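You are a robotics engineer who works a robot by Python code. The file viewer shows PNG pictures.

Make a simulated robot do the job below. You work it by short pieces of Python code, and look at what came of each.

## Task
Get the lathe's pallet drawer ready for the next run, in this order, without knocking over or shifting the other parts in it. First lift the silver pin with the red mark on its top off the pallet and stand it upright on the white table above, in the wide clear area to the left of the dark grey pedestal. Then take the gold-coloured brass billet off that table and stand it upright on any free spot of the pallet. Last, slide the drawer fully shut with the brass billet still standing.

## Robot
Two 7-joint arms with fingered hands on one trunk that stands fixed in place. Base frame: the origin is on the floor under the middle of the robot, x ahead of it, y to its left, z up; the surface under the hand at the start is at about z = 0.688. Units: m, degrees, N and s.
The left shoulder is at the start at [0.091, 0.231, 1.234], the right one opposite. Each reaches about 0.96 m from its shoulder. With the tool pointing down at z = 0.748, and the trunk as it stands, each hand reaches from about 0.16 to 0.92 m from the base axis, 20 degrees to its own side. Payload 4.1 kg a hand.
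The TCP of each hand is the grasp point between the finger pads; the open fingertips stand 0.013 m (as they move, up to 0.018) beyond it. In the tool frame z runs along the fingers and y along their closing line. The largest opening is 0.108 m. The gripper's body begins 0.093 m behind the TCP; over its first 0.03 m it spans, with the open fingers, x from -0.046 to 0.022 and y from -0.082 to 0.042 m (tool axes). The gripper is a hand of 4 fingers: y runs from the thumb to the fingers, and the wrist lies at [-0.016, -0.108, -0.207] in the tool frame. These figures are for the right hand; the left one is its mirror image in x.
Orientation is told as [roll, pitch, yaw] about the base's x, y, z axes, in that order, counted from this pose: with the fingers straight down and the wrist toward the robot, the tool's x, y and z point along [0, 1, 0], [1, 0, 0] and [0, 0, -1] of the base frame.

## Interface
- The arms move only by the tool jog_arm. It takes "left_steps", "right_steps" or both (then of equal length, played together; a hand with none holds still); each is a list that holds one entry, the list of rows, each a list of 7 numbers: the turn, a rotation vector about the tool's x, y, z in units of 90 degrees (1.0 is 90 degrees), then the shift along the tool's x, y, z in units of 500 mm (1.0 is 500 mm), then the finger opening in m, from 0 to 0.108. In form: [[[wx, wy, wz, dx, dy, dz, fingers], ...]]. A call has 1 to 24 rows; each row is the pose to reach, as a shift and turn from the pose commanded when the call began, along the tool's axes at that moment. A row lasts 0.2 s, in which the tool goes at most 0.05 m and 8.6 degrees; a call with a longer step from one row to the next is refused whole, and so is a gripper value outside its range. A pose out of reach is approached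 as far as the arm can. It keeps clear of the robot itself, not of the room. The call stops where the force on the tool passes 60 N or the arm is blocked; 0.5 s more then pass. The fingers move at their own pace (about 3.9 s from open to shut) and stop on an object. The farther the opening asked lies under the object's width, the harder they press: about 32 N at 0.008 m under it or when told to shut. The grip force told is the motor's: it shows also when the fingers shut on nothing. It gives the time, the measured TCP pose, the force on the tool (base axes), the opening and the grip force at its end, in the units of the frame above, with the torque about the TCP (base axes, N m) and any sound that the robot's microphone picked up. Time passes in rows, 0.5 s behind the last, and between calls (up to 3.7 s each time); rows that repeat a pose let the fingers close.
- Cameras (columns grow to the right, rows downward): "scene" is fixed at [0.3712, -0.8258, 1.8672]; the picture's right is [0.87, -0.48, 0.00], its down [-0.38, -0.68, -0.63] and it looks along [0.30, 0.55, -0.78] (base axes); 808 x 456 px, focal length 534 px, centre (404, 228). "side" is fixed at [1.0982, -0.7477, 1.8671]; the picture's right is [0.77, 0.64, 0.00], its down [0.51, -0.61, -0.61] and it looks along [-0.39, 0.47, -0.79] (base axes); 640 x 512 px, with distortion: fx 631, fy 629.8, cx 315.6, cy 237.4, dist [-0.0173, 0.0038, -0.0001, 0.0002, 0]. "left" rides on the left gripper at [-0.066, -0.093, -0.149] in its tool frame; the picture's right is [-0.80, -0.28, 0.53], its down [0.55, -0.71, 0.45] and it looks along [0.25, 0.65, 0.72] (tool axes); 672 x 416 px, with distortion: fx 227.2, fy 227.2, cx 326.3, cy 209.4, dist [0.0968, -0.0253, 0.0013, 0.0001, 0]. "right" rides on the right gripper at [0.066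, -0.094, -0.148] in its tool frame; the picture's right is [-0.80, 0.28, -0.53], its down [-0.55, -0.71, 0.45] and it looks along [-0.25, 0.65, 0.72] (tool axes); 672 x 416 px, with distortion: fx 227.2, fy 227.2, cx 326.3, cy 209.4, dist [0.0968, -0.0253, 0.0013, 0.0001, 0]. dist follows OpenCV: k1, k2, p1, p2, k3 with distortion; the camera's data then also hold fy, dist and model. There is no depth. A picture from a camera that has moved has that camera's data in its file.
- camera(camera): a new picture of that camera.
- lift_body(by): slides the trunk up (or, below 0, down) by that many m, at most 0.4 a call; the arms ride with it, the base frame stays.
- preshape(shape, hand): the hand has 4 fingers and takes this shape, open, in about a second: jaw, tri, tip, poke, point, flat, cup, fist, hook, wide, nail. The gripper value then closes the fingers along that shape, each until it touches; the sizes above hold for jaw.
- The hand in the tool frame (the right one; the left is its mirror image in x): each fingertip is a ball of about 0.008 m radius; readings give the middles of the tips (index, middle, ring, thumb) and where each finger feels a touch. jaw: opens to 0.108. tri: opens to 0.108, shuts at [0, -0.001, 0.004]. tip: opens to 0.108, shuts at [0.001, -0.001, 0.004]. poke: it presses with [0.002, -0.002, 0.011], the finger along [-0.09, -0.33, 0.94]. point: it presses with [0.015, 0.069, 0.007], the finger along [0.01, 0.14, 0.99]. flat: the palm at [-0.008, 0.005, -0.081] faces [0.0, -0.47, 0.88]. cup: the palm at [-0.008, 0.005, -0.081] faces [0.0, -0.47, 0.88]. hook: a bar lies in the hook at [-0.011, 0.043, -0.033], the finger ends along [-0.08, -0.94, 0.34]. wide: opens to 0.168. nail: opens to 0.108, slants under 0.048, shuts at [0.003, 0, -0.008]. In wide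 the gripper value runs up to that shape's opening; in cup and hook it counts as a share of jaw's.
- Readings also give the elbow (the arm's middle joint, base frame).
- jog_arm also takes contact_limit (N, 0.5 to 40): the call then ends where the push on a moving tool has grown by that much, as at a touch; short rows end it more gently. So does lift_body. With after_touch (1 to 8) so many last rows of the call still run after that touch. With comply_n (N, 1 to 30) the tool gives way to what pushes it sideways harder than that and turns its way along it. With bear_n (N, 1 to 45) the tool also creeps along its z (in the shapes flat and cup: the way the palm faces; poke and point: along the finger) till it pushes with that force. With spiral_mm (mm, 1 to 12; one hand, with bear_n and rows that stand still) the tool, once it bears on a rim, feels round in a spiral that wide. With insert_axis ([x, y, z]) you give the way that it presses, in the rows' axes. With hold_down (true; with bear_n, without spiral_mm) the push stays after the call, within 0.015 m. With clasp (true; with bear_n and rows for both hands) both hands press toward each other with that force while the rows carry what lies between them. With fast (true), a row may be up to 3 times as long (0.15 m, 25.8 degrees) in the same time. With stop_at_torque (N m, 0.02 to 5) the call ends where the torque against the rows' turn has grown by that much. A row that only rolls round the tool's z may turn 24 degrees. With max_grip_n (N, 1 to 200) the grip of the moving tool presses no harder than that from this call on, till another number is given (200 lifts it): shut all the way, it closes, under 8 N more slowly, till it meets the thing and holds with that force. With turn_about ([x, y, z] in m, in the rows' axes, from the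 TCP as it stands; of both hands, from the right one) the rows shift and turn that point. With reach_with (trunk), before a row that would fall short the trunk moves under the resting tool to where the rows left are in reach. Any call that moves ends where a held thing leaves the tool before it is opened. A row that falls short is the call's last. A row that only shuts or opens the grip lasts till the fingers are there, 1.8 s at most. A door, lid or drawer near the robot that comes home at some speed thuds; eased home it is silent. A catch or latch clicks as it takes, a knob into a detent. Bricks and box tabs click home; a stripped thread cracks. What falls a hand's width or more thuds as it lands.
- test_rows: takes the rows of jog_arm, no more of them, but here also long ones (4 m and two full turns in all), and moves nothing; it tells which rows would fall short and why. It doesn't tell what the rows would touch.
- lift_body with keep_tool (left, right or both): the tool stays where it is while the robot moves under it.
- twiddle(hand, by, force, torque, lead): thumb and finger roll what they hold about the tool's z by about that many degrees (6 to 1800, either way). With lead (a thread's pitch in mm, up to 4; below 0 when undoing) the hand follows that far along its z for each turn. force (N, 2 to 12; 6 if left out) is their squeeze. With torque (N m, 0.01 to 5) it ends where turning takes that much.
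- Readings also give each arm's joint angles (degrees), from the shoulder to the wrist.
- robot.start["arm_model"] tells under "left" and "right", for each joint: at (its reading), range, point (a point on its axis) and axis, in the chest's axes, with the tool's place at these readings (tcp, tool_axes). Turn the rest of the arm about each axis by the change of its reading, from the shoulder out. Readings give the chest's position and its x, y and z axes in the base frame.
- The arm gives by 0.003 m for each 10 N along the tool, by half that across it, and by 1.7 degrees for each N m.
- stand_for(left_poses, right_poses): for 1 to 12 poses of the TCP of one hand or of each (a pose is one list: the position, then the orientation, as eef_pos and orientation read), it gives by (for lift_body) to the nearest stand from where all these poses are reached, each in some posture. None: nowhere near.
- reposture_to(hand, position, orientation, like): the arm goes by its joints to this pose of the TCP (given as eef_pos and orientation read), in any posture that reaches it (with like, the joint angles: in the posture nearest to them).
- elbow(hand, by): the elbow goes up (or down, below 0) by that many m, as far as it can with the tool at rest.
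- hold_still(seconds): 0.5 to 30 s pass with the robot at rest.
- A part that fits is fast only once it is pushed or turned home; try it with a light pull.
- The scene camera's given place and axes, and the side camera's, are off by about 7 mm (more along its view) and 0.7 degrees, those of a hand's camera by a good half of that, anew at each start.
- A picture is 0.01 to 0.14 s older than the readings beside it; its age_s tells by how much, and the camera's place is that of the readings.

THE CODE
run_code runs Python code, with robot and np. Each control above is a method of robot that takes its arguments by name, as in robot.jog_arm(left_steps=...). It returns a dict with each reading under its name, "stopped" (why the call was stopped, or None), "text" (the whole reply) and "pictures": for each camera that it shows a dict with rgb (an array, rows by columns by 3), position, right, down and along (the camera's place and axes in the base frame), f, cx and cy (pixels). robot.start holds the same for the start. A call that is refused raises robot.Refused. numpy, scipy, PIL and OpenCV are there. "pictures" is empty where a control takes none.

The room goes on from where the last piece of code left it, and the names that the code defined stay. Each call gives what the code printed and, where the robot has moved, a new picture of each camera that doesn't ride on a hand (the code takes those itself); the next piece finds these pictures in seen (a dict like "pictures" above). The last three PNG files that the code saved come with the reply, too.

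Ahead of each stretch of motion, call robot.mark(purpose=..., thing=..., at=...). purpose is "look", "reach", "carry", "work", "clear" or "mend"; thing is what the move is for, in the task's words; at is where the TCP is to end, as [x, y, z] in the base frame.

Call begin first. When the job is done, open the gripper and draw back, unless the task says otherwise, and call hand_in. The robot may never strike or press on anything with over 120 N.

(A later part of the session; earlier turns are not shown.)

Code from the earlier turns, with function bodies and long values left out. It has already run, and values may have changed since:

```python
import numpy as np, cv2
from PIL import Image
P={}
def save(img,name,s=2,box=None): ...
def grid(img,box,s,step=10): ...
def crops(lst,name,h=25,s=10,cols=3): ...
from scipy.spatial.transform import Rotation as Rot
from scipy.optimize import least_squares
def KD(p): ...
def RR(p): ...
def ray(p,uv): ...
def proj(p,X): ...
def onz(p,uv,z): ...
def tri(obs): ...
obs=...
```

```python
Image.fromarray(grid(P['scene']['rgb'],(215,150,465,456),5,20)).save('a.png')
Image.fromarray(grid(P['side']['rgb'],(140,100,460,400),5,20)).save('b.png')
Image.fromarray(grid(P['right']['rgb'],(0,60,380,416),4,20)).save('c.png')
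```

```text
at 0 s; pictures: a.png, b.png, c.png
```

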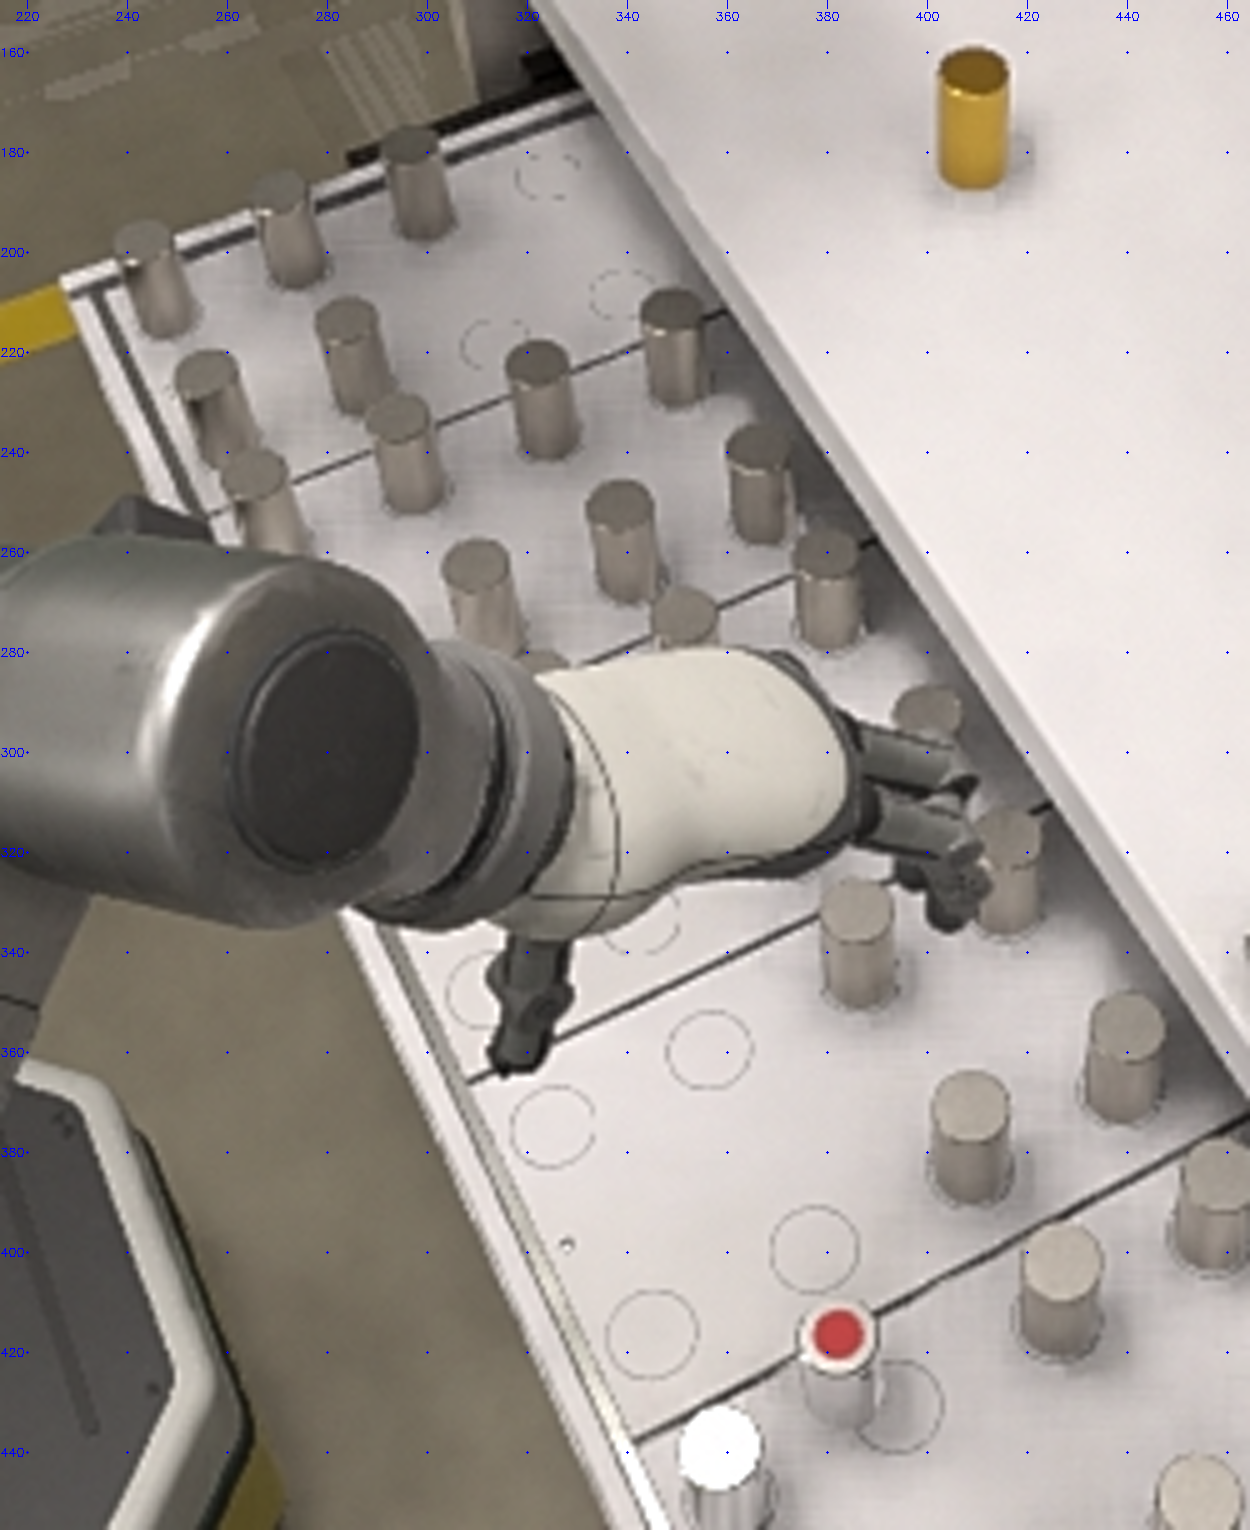

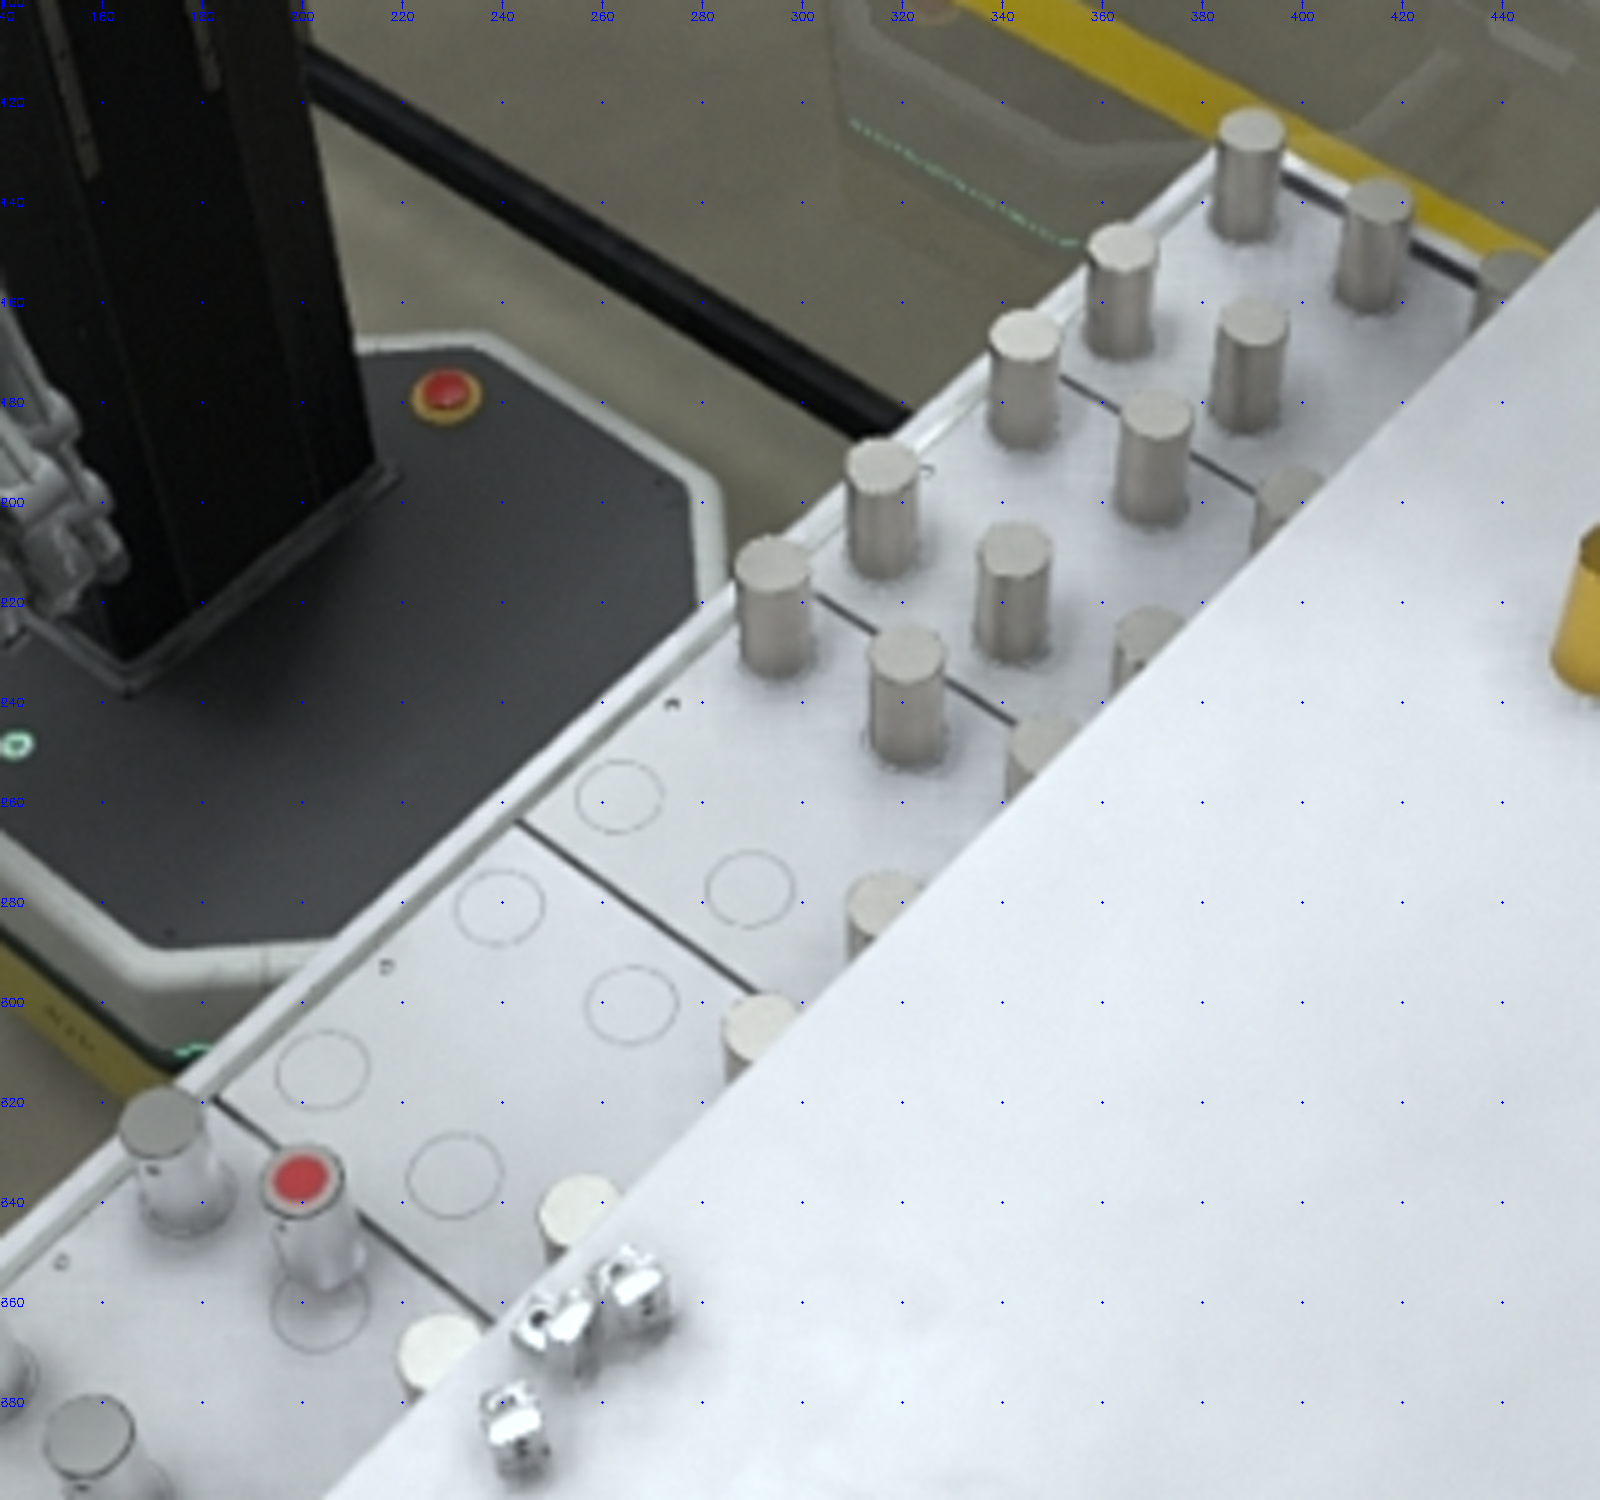

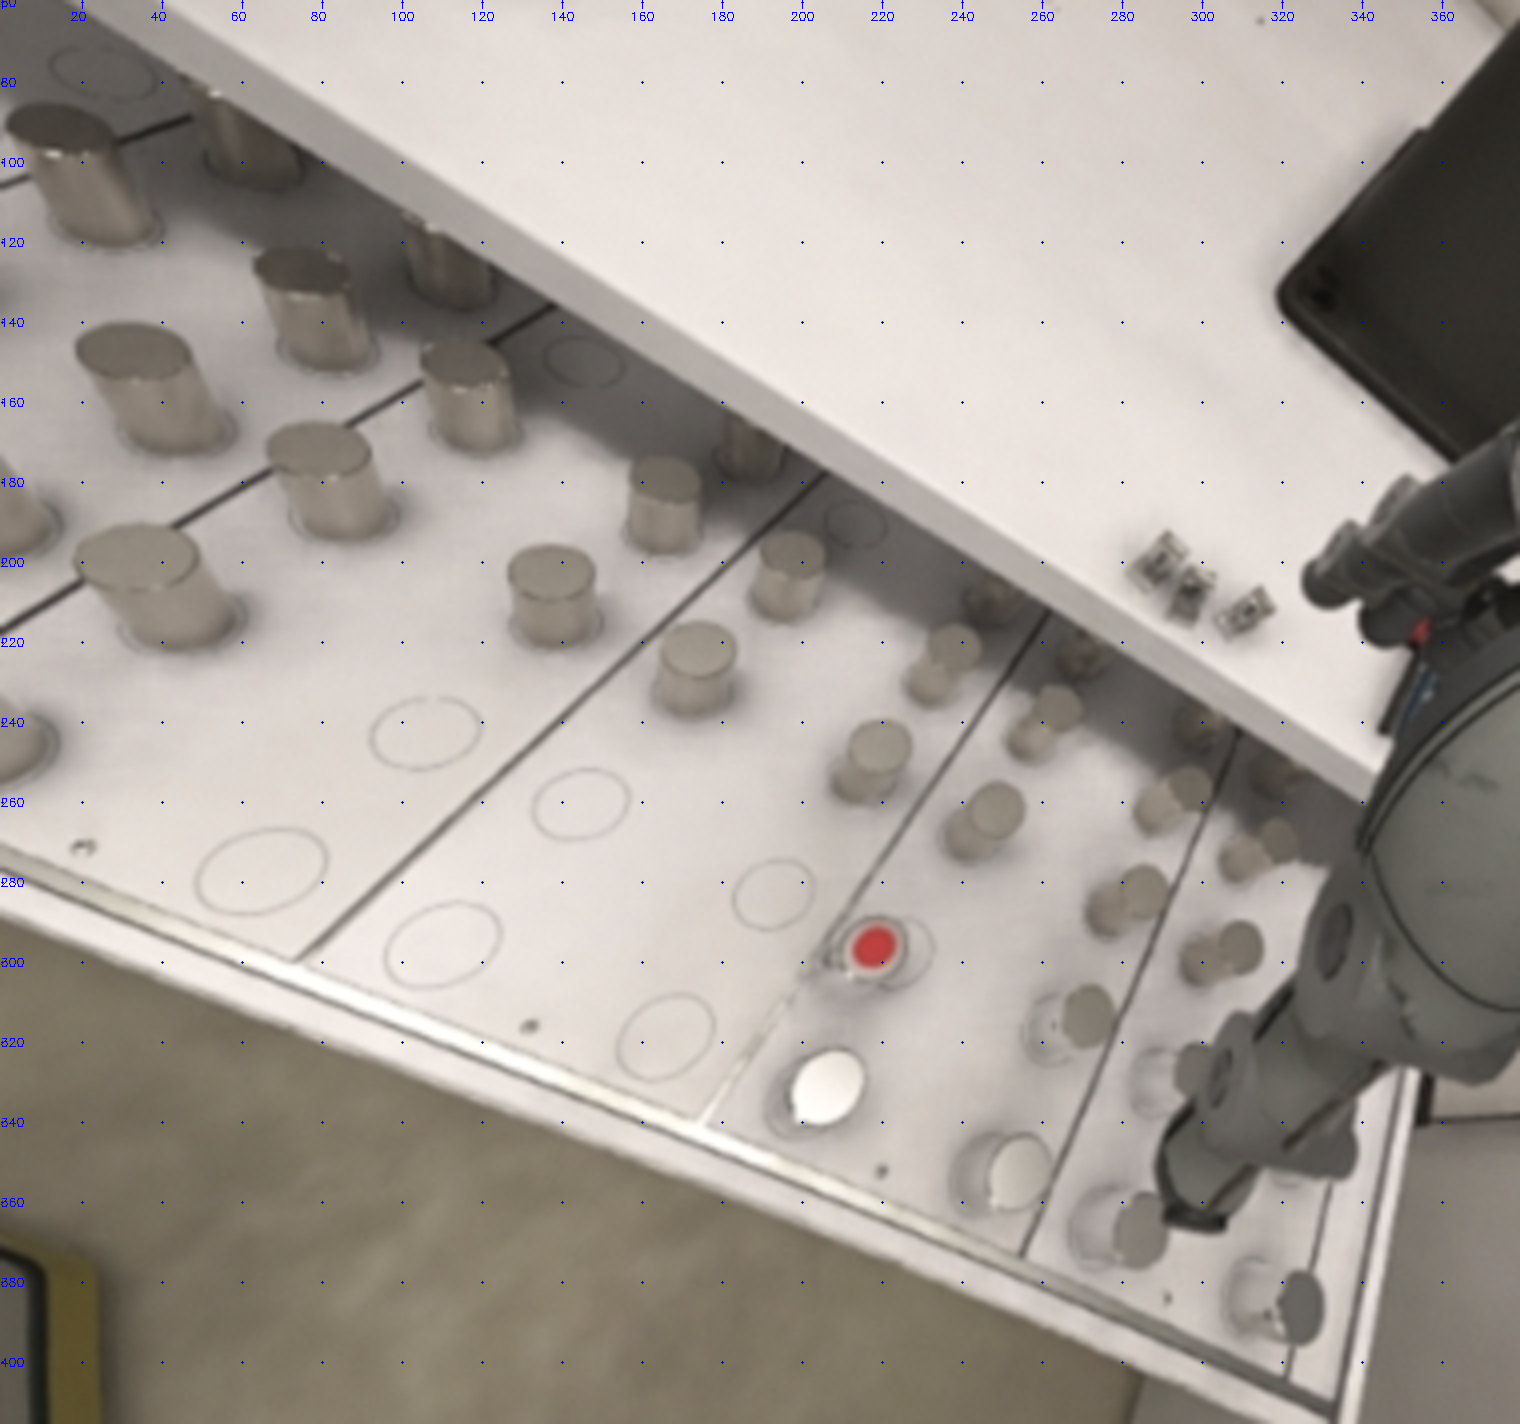

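```python
sc=lambda X,Y:(X/5+215-.5,Y/5+150-.5)
sd=lambda X,Y:(X/5+140-.5,Y/5+100-.5)
rt=lambda X,Y:(X/4-.5,Y/4+60-.5)
x2=lambda X,Y:(X/2-.5,Y/2-.5)
x25=lambda X,Y:(X/2.5-.5,Y/2.5-.5)
obs={
'pin':{'scene':(382.1,416.3),'side':(199.6,335.3),'right':(218,296.3)},
'bil':{'scene':(409.3,163.5),'side':(464.7,210.6),'left':(395.5,213.9),'right':(116.8,11.3)},
'c1':{'scene':sc(815,1249),'side':sd(455,1175),'right':rt(773,895)},
'c2':{'scene':sc(653,1334),'side':sd(323,1070),'right':rt(666,1037)},
'c3':{'scene':sc(709,1050),'side':sd(632,1005),'right':rt(581,804)},
'c4':{'scene':sc(553,1126),'side':sd(499,908),'right':rt(443,945)},
'c5':{'side':sd(750,889),'right':rt(425,733),'left':x2(1275,709.5)},
'c6':{'side':sd(619,797),'right':rt(261,871)},
'cs1':{'scene':sc(567,1244),'side':sd(387,966),'right':rt(530,1026)},
'cs2':{'side':sd(672,705),'right':rt(83,848)},
'cs3':{'side':sd(61,1262),'right':rt(882,1171)},
'cs4':{'side':x25(196,1050),'right':rt(1167,1298)},
'n1':{'scene':sc(720,1446),'side':sd(162,1123),'right':rt(827,1086)},
'n2':{'side':x25(326,907),'right':rt(1020,1172)},
'n3':{'side':x25(394,968),'right':rt(1088,1016)},
'n4':{'side':x25(124,1089),'right':rt(1301,1307)},
'b1':{'scene':sc(856,909),'right':rt(698,648),'left':x2(1301,558)},
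'b2':{'scene':sc(144,243),'side':sd(1252,129)},
'b3':{'scene':sc(398,416),'side':sd(1157,414)},
'b4':{'scene':sc(476,564),'side':sd(1014,548),'left':x2(1044,796)},
'b5':{'scene':sc(620,503),'right':rt(133,350),'left':x2(968,688)},
'b6':{'scene':sc(758,445),'right':rt(301,270),'left':x2(910,603)},
'b7':{'scene':sc(826,553),'right':rt(464,361),'left':x2(984,570)},
'b8':{'scene':sc(672,311),'right':rt(61,127),'left':x2(819,645)},
'b9':{'scene':sc(970,1105),'right':rt(880,745)},
'b10':{'scene':sc(1062,1259),'right':rt(997,810)},
'tcorner':{'scene':x2(594,211),'side':x25(1270,233),'left':x2(522,769)},
'tlineend':{'scene':x2(1102,366),'side':x25(1419,975),'left':x2(804,222.5),'right':x2(529,125)},
'th1':{'scene':x2(1334,296),'left':x2(733,118.5),'right':x2(627,88)},
'th2':{'scene':x2(1293.5,357.5),'left':x2(796.5,115.3),'right':x2(630,130)},
'th3':{'scene':x2(1190,167),'left':x2(600,227.5)},
'estop':{'scene':x2(236,781),'side':sd(447,389)},
}
cams=['scene','side','left','right']
def adj(p,d):
    q=dict(p);R=Rot.from_rotvec(d[3:]).as_matrix()
    q['position']=p['position']+d[:3]
    for k in('right','down','along'): q[k]=R@p[k]
    return q
keys=list(obs)
X0=np.array([tri([(P[c],uv) for c,uv in obs[k].items()])[0] for k in keys])
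def res(x,verbose=False):
    Q={c:adj(P[c],x[6*i:6*i+6]) for i,c in enumerate(cams)}
    zs=x[24:28];X=x[28:].reshape(-1,3);r=[]
    for i,c in enumerate(cams):
        s=1 if i<2 else .55
        r+=list(x[6*i:6*i+3]/(.005*s))+list(x[6*i+3:6*i+6]/(np.radians(.5)*s))
    for k,Xk in zip(keys,X):
        e=[proj(Q[c],Xk)-uv for c,uv in obs[k].items()]
        if verbose: print(k,Xk,np.round(e,1).tolist())
        r+=list(np.ravel(e)/.4)
        if k[0]=='c': r.append((Xk[2]-zs[0])/.0005)
        if k[0]=='t': r.append((Xk[2]-zs[1])/.001)
        if k[0]=='n': r.append((Xk[2]-zs[2])/.001)
        if k[0]=='b' and k!='bil': r.append((Xk[2]-zs[3])/.001)
    return np.array(r)
sol=least_squares(res,np.r_[np.zeros(24),.68,.9,.74,.74,X0.ravel()],loss='soft_l1',x_scale='jac')
res(sol.x,True);print(sol.x[:24].reshape(4,6),sol.x[24:28])
Q={c:adj(P[c],sol.x[6*i:6*i+6]) for i,c in enumerate(cams)}
R0=np.array([[0,1,0],[1,0,0],[0,0,-1.]]).T
def RofO(o): return Rot.from_euler('xyz',o,degrees=True).as_matrix()@R0
S=robot.start
for h in('left','right'):
    T=np.array(S[h+'_eef_pos'])+np.array(S[h+'_fingertips'])@RofO(S[h+'_orientation']).T
    for c in ('scene','side',h): print(h,c,proj(Q[c],T).round(1).tolist())
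```

```text
pin [ 0.5307 -0.4358  0.7482] [[0.0, -0.0], [0.0, -0.0], [0.0, 0.1]]
bil [ 0.8337 -0.0045  0.9708] [[0.1, 0.4], [-0.1, 0.0], [-0.1, 0.1], [0.1, -0.2]]
c1 [ 0.5476 -0.375   0.6851] [[-0.3, -0.0], [-0.0, -0.1], [0.2, -0.1]]
c2 [ 0.4677 -0.3749  0.6852] [[-0.2, -0.1], [-0.0, 0.0], [0.1, -0.0]]
c3 [ 0.5482 -0.2649  0.6851] [[0.1, -0.2], [-0.1, -0.2], [0.1, 0.0]]
c4 [ 0.4681 -0.265   0.6852] [[0.1, 0.1], [0.1, -0.2], [0.1, 0.1]]
c5 [ 0.5483 -0.1865  0.6853] [[-0.1, 0.0], [0.3, 0.0], [-0.2, 0.3]]
c6 [ 0.4683 -0.1858  0.6852] [[0.0, -0.2], [0.1, 0.0]]
cs1 [ 0.4514 -0.3197  0.6852] [[0.1, -0.0], [-0.1, 0.1], [-0.1, -0.0]]
cs2 [ 0.4516 -0.1312  0.6852] [[-0.1, -0.0], [0.0, -0.0]]
cs3 [ 0.4505 -0.5092  0.6853] [[0.1, 0.2], [-0.1, 0.1]]
cs4 [ 0.45   -0.6985  0.6853] [[0.1, 0.1], [-0.1, 0.1]]
n1 [ 0.4679 -0.4532  0.7468] [[0.1, 0.1], [0.0, -0.2], [-0.0, -0.0]]
n2 [ 0.4678 -0.5641  0.7469] [[-0.2, 0.0], [-0.1, -0.2]]
n3 [ 0.5475 -0.564   0.747 ] [[0.1, 0.0], [0.0, 0.1]]
n4 [ 0.4669 -0.7532  0.7469] [[0.0, 0.0], [0.0, 0.0]]
b1 [ 0.6287 -0.2641  0.7499] [[0.1, -0.2], [-0.0, -0.1], [0.1, -0.0]]
b2 [0.47   0.3003 0.7508] [[-0.2, -0.2], [-0.0, 0.4]]
b3 [0.5496 0.1121 0.7507] [[0.1, 0.3], [0.1, -0.2]]
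b4 [0.5491 0.0022 0.751 ] [[0.1, 0.1], [0.1, 0.1], [-0.0, 0.1]]
b5 [0.6292 0.0023 0.7505] [[-0.0, 0.3], [-0.3, -0.1], [0.1, -0.4]]
b6 [0.7092 0.0021 0.7508] [[0.1, 0.3], [-0.0, -0.1], [-0.0, 0.1]]
b7 [ 0.7091 -0.0769  0.7511] [[0.1, -0.1], [-0.0, 0.5], [-0.1, 0.0]]
b8 [0.71   0.1113 0.7506] [[0.1, -0.2], [-0.2, 0.2], [0.1, -0.3]]
b9 [ 0.6277 -0.3744  0.7506] [[-0.0, -0.1], [0.0, 0.0]]
b10 [ 0.6276 -0.4538  0.7505] [[-0.3, 0.1], [0.1, -0.3]]
tcorner [0.703  0.4209 0.9056] [[0.0, -0.2], [0.0, -0.1], [0.2, 0.0]]
tlineend [ 1.1431 -0.1688  0.905 ] [[-0.7, -0.4], [0.1, 0.1], [0.3, -0.3], [0.1, 0.0]]
th1 [ 1.4939 -0.2163  0.906 ] [[0.0, -0.0], [-0.1, 0.1], [0.0, 0.2]]
th2 [ 1.3633 -0.2746  0.9058] [[0.0, -0.1], [-0.0, 0.0], [-0.0, 0.1]]
th3 [1.5201 0.0928 0.9059] [[0.1, 0.1], [-0.1, 0.1]]
estop [-0.0796  0.1924  0.2665] [[0.0, 0.0], [0.0, -0.0]]
[[ 0.0021  0.0133 -0.0099  0.0103 -0.0081  0.0037]
 [ 0.0017 -0.0039  0.0036 -0.0051  0.0006  0.0027]
 [-0.0012  0.0011 -0.0022 -0.0009  0.0028 -0.0039]
 [-0.     -0.0018  0.0035  0.0017  0.0049  0.0002]] [0.6852 0.9057 0.7469 0.7507]
left scene [[364.4, 80.3], [360.4, 75.7], [357.3, 68.9], [306.0, 92.6]]
left side [[463.7, 78.8], [469.9, 73.4], [476.9, 65.9], [408.2, 44.4]]
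left left [[316.8, 199.2], [302.1, 210.2], [284.9, 216.2], [345.1, 343.6]]
right scene [[393.1, 311.1], [399.7, 320.6], [405.1, 328.8], [320.4, 356.1]]
right side [[159.1, 209.3], [149.7, 217.3], [139.4, 222.6], [96.3, 174.9]]
right right [[333.2, 201.1], [347.9, 210.6], [363.4, 218.6], [304.4, 343.0]]
at 0 s; pictures: none, as the robot has not moved
```

```python
def rect(p,z,xr,yr,res=.001):
    xs=np.arange(xr[1],xr[0],-res);ys=np.arange(yr[1],yr[0],-res)
    G=np.stack(list(np.meshgrid(xs,ys,indexing='ij'))+[np.full((len(xs),len(ys)),z)],-1)
    Xc=(G-p['position'])@RR(p).T; K,D=KD(p)
    a=Xc[...,0]/Xc[...,2];b=Xc[...,1]/Xc[...,2];r2=a*a+b*b;k=1+D[0]*r2+D[1]*r2*r2
    u=K[0,0]*(a*k+2*D[2]*a*b+D[3]*(r2+2*a*a))+K[0,2];v=K[1,1]*(b*k+D[2]*(r2+2*b*b)+2*D[3]*a*b)+K[1,2]
    u[(Xc[...,2]<0)|(r2>3.5)]=-10
    im=cv2.remap(p['rgb'].astype(np.uint8),u.astype('f4'),v.astype('f4'),cv2.INTER_CUBIC)
    st=.1 if res>=.001 else .02
    for x in np.arange(np.ceil(xr[0]/st)*st,xr[1],st):
        cv2.putText(im,'%.2f'%x,(0,int((xr[1]-x)/res)),0,.45,(0,0,255),1)
        for y in np.arange(np.ceil(yr[0]/st)*st,yr[1],st):
            cv2.circle(im,(int(round((yr[1]-y)/res)),int(round((xr[1]-x)/res))),2,(0,0,255),-1)
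            cv2.putText(im,'%.2f'%y,(int((yr[1]-y)/res)-15,12),0,.45,(0,0,255),1)
    return im
Image.fromarray(rect(Q['scene'],.9057,(.6,1.65),(-.9,.55))).save('a.png')
Image.fromarray(grid(P['right']['rgb'],(300,230,500,416),7,20)).save('b.png')
Image.fromarray(np.hstack([grid(P['scene']['rgb'],(270,70,370,200),7,20),grid(P['left']['rgb'],(240,286,400,416),7,20)])).save('c.png')
for nm,c,uv in [('pin','scene',(374,416.3)),('pin','scene',(390.3,416.3))]:
    print(nm,onz(Q[c],uv,.747))
print('pin d',np.linalg.norm(onz(Q['scene'],(374,416.3),.747)-onz(Q['scene'],(390.3,416.3),.747)))
print('pin base d',np.linalg.norm(onz(Q['scene'],(375.5,429),.686)-onz(Q['scene'],(389.5,429),.686)))
print('bil d',np.linalg.norm(onz(Q['side'],(455.5,209),.971)-onz(Q['side'],(474,212),.971)))
for z in (.685,.70,.72):
  print(z,[onz(Q['scene'],sc(*u),z) for u in [(60,278),(335,920),(610,1528),(645,1528),(668,1528)]])
  print(z,[onz(Q['right'],rt(*u),z) for u in [(0,915),(1140,1375),(0,878),(0,845)]])
  print(z,[onz(Q['side'],x25(*u),z) for u in [(12,1165),(600,650),(955,330)]])
```

```text
pin [ 0.5159 -0.4273  0.747 ]
pin [ 0.5457 -0.4437  0.747 ]
pin d 0.03403114896878439
pin base d 0.030373549202560003
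bil d 0.034003668109994625
0.685 [array([0.4238, 0.3619, 0.685 ]), array([ 0.417 , -0.1153,  0.685 ]), array([ 0.4177, -0.4412,  0.685 ]), array([ 0.4306, -0.4483,  0.685 ]), array([ 0.4391, -0.4529,  0.685 ])]
0.685 [array([ 0.4201, -0.1318,  0.685 ]), array([ 0.4149, -0.6972,  0.685 ]), array([ 0.4313, -0.1204,  0.685 ]), array([ 0.4415, -0.11  ,  0.685 ])]
0.685 [array([ 0.4156, -0.8422,  0.685 ]), array([ 0.4274, -0.2223,  0.685 ]), array([0.4289, 0.3291, 0.685 ])]
0.7 [array([0.4232, 0.3469, 0.7   ]), array([ 0.4164, -0.1242,  0.7   ]), array([ 0.4171, -0.446 ,  0.7   ]), array([ 0.4299, -0.453 ,  0.7   ]), array([ 0.4383, -0.4575,  0.7   ])]
0.7 [array([ 0.4197, -0.1379,  0.7   ]), array([ 0.4146, -0.6902,  0.7   ]), array([ 0.4306, -0.1268,  0.7   ]), array([ 0.4406, -0.1166,  0.7   ])]
0.7 [array([ 0.4243, -0.8411,  0.7   ]), array([ 0.4359, -0.229 ,  0.7   ]), array([0.4374, 0.3154, 0.7   ])]
0.72 [array([0.4223, 0.3269, 0.72  ]), array([ 0.4157, -0.1361,  0.72  ]), array([ 0.4164, -0.4523,  0.72  ]), array([ 0.4289, -0.4592,  0.72  ]), array([ 0.4371, -0.4637,  0.72  ])]
0.72 [array([ 0.4191, -0.146 ,  0.72  ]), array([ 0.4142, -0.6808,  0.72  ]), array([ 0.4297, -0.1352,  0.72  ]), array([ 0.4393, -0.1254,  0.72  ])]
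0.72 [array([ 0.4358, -0.8395,  0.72  ]), array([ 0.4472, -0.2379,  0.72  ]), array([0.4487, 0.2972, 0.72  ])]
at 0 s; pictures: a.png, b.png, c.png
```

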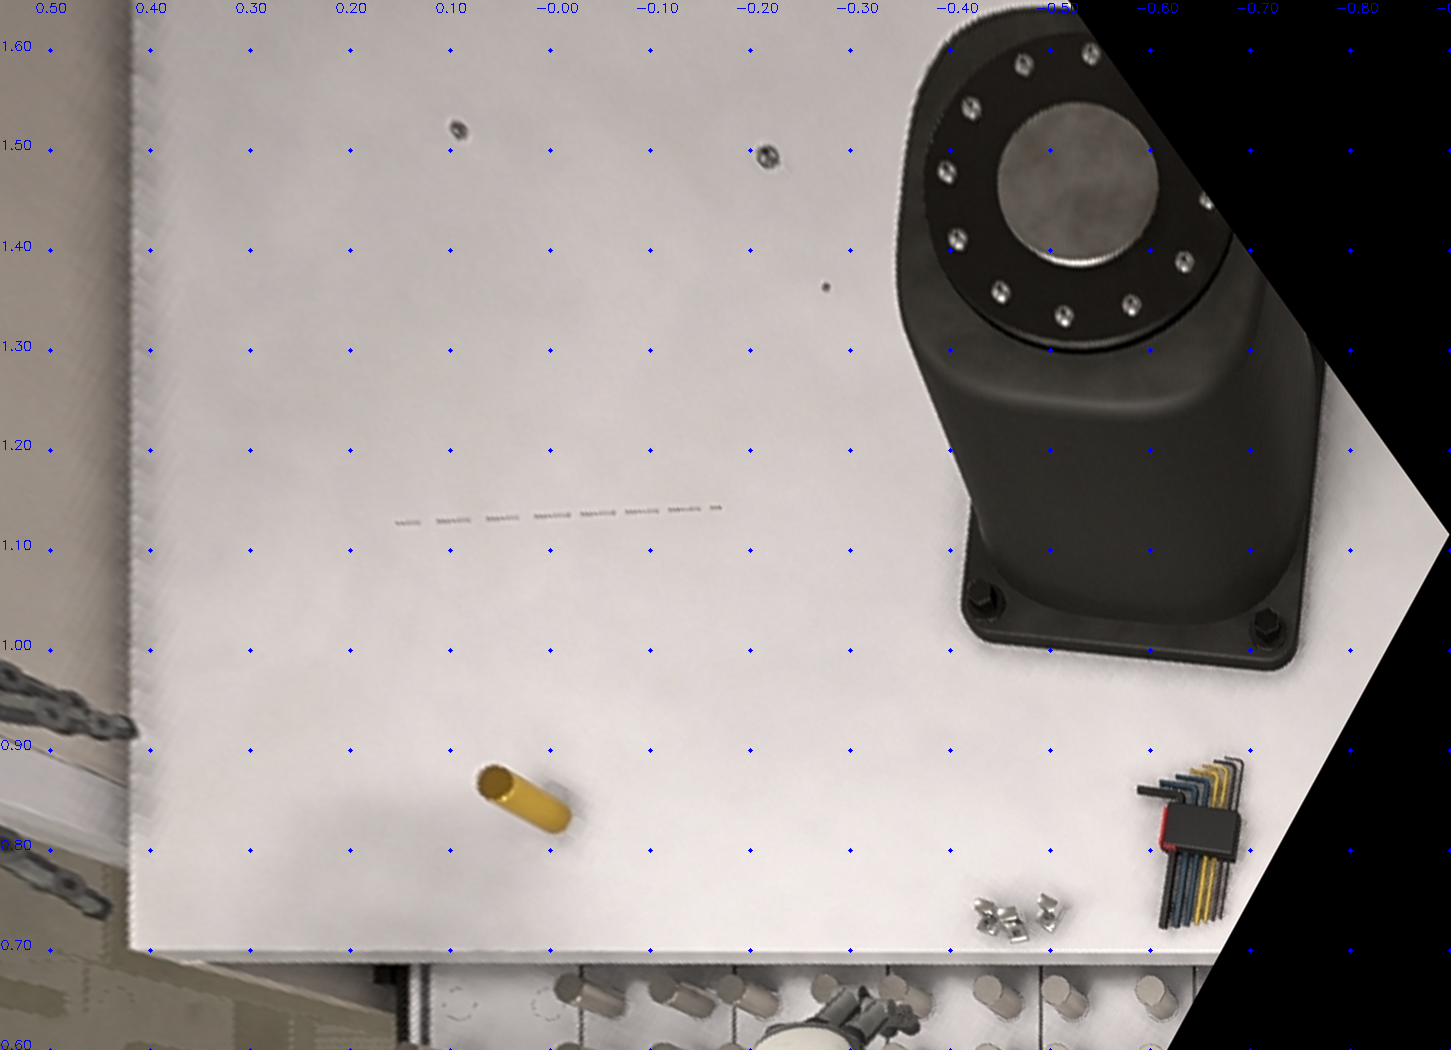

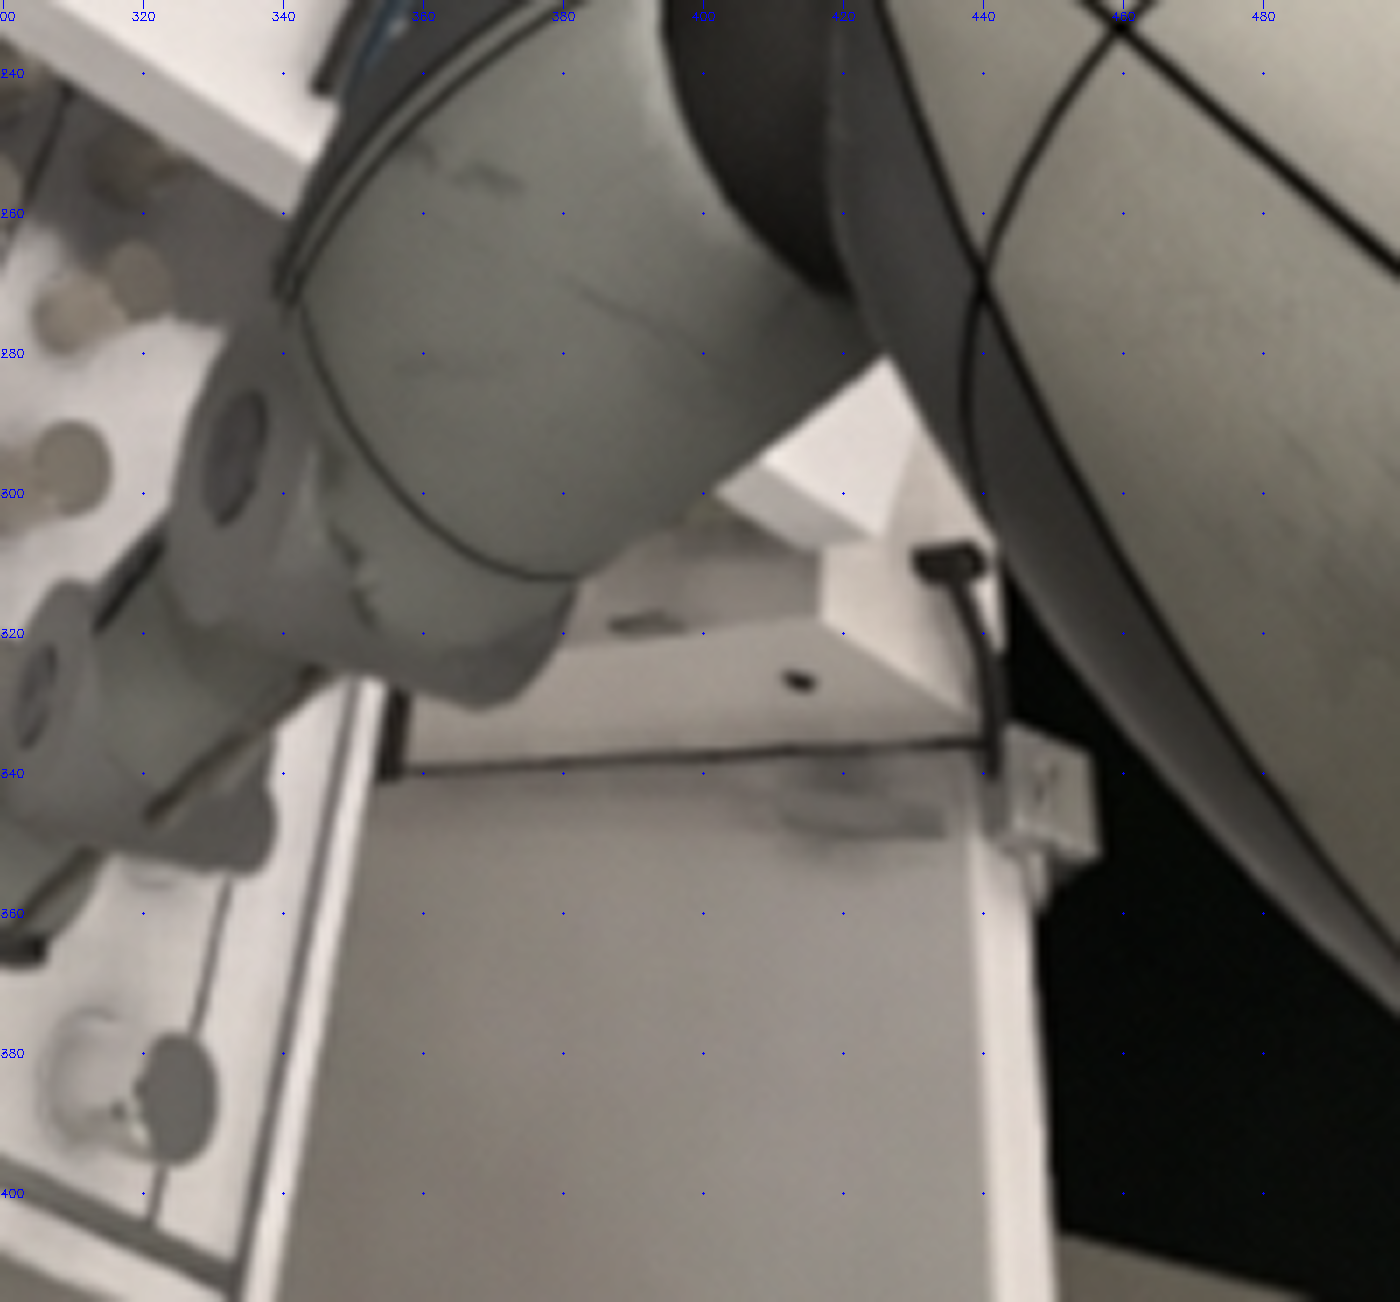

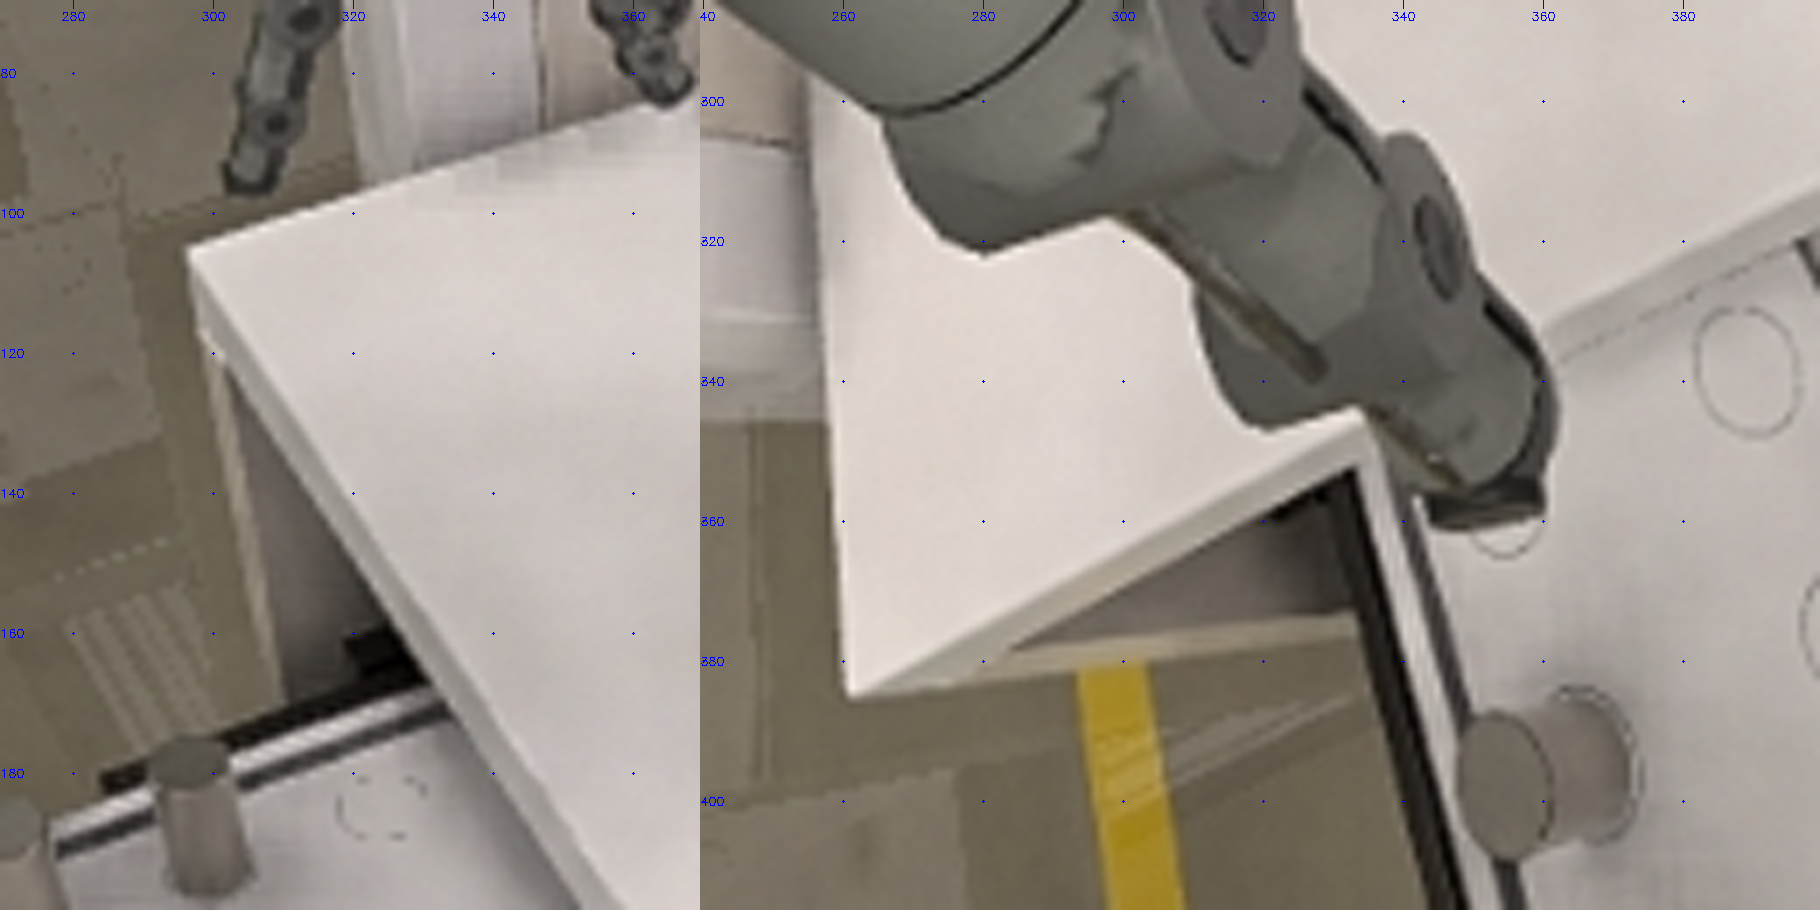

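```python
from scipy.interpolate import CubicSpline, PchipInterpolator
last=robot.start
def cur(): return np.array(last['right_eef_pos'],float),RofO(last['right_orientation'])
def row(p,R,g,base=None):
    p0,Rb=base or cur()
    return [float(v) for v in np.r_[Rot.from_matrix(Rb.T@R).as_rotvec()/(np.pi/2),Rb.T@(np.array(p)-p0)/.5,g]]
def bez(pts,t):
    pts=[np.array(p,float) for p in pts]
    while len(pts)>1: pts=[a*(1-t)+b*t for a,b in zip(pts,pts[1:])]
    return pts[0]
def ease(n,a=.25):
    t=(np.arange(200)+.5)/200; v=np.minimum(1,np.minimum(t,1-t)/a); s=np.r_[0,np.cumsum(v)];s/=s[-1]
    return np.interp(np.arange(1,n+1)/n,np.linspace(0,1,201),s)
def path(ctrl,ori,g,n,base=None,a=.25,show=False):
    p0,Rb=base or cur(); R1=RofO(ori)
    C=np.array([bez([p0]+list(ctrl),t) for t in np.linspace(0,1,300)]);L=np.r_[0,np.cumsum(np.linalg.norm(np.diff(C,axis=0),axis=1))]+np.arange(300)*1e-12
    w=Rot.from_matrix(Rb.T@R1).as_rotvec();rows=[]
    for s in ease(n,a):
        p=np.array([np.interp(s*L[-1],L,C[:,i]) for i in range(3)])
        if show: print(p)
        rows.append(row(p,Rb@Rot.from_rotvec(w*s).as_matrix(),g,(p0,Rb)))
    return rows
def rep(r):
    print('\n'.join(l for l in r['text'].split('\n') if not l.startswith(('left_w','left_g','left_s','left_f','left_j','left_o','chest axes'))))
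def jog(rows,**k):
    global last
    last=robot.jog_arm(right_steps=[rows],**k); print('stopped:',last['stopped']); rep(last); return last
PIN=np.array([.5307,-.4358])
rows=path([[*PIN,.95],[*PIN,.80]],[0,0,-35],.062,12)
print(robot.test_rows(right_steps=[rows])['text'])
poses=[[*PIN,.728,0,0,-35],[.55,-.40,1.0,0,0,-25],[.87,-.15,1.0,0,0,5],[.87,-.15,.948,0,0,5],[.834,-.0045,1.01,0,0,15],[.834,-.0045,.95,0,0,15],[.55,-.15,1.0,0,0,10],[.468,-.186,.73,0,0,0],[.38,-.3,.78,0,-30,0],[.39,-.3,.68,0,-45,0],[.72,-.3,.68,0,-45,0],[.8,-.3,.68,0,-45,0]]
print(robot.test_rows(right_steps=[[row(p[:3],RofO(p[3:]),.06) for p in poses]])['text'])
print(robot.stand_for(right_poses=[[float(v) for v in p] for p in poses])['text'])
```

```text
every row is in reach
right fingertips at the last pose, as now bent (base frame): [[0.585, -0.464, 0.797], [0.575, -0.48, 0.797], [0.564, -0.494, 0.801], [0.476, -0.406, 0.799]]
every row is in reach
right fingertips at the last pose, as now bent (base frame): [[0.846, -0.292, 0.721], [0.846, -0.311, 0.722], [0.843, -0.329, 0.725], [0.758, -0.308, 0.636]]
by: None
at 0 s; pictures: scene, side
```

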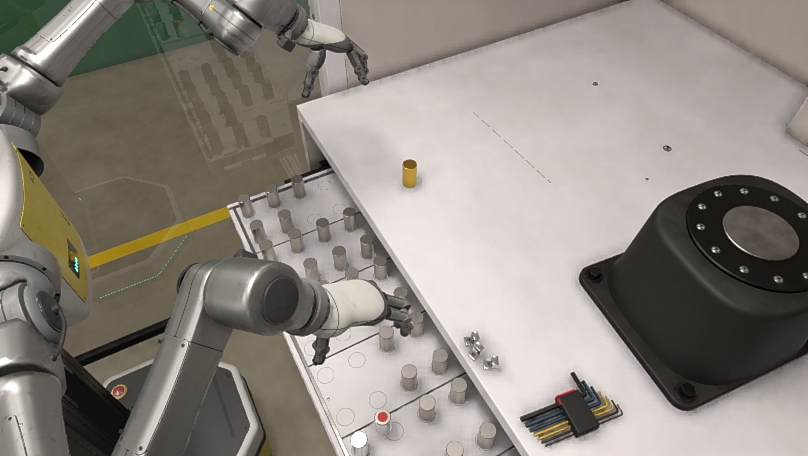

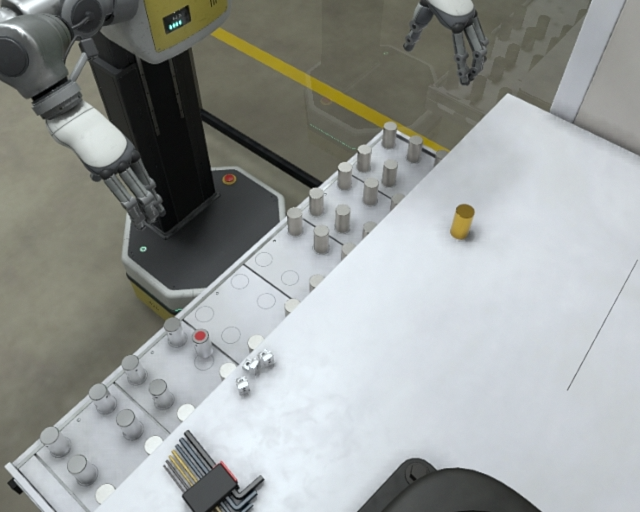

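```python
robot.mark(purpose='reach',thing='silver pin with the red mark',at=[.5307,-.4358,.728])
last=robot.preshape(shape='tri',hand='right')
jog(path([[*PIN,.95],[*PIN,.79]],[0,0,-35],.062,12))
def pic(c='right'): return robot.camera(camera=c)['pictures'][c]
A1=pic(); S1=last; save(A1['rgb'],'a.png')
```

```text
stopped: None
time_s: 4.0
left_eef_pos: [0.6912, 0.0541, 1.2072]
left_elbow: [0.4176, 0.3735, 1.3802]
right_eef_pos: [0.5296, -0.4373, 0.7906]
right_orientation: [-0.3, 0.0, -34.8]
right_wrist_force: [0.7, -0.6, 0.6]
right_wrist_torque: [0.0, 0.03, 0.0]
right_grip_width: 0.0619
right_grasp_force: 0.0
right_shape: tri
right_fingertips: [[0.0095, 0.0379, 0.0038], [-0.0094, 0.0386, 0.0039], [-0.0269, -0.008, -0.059], [-0.0041, -0.0391, 0.0026]]
right_joint angles: [7.0, 59.0, -32.4, 119.1, 14.6, -80.0, 82.6]
right_elbow: [0.1351, -0.5575, 1.0018]
right joints allow a turn about the tool's z of: [80.0, -70.0]
trunk travel left (down, up): [-0.714, 0.226]
chest position: [0.0039, -0.0021, 1.2069]
at 4 s; pictures: scene, side, a.png
```

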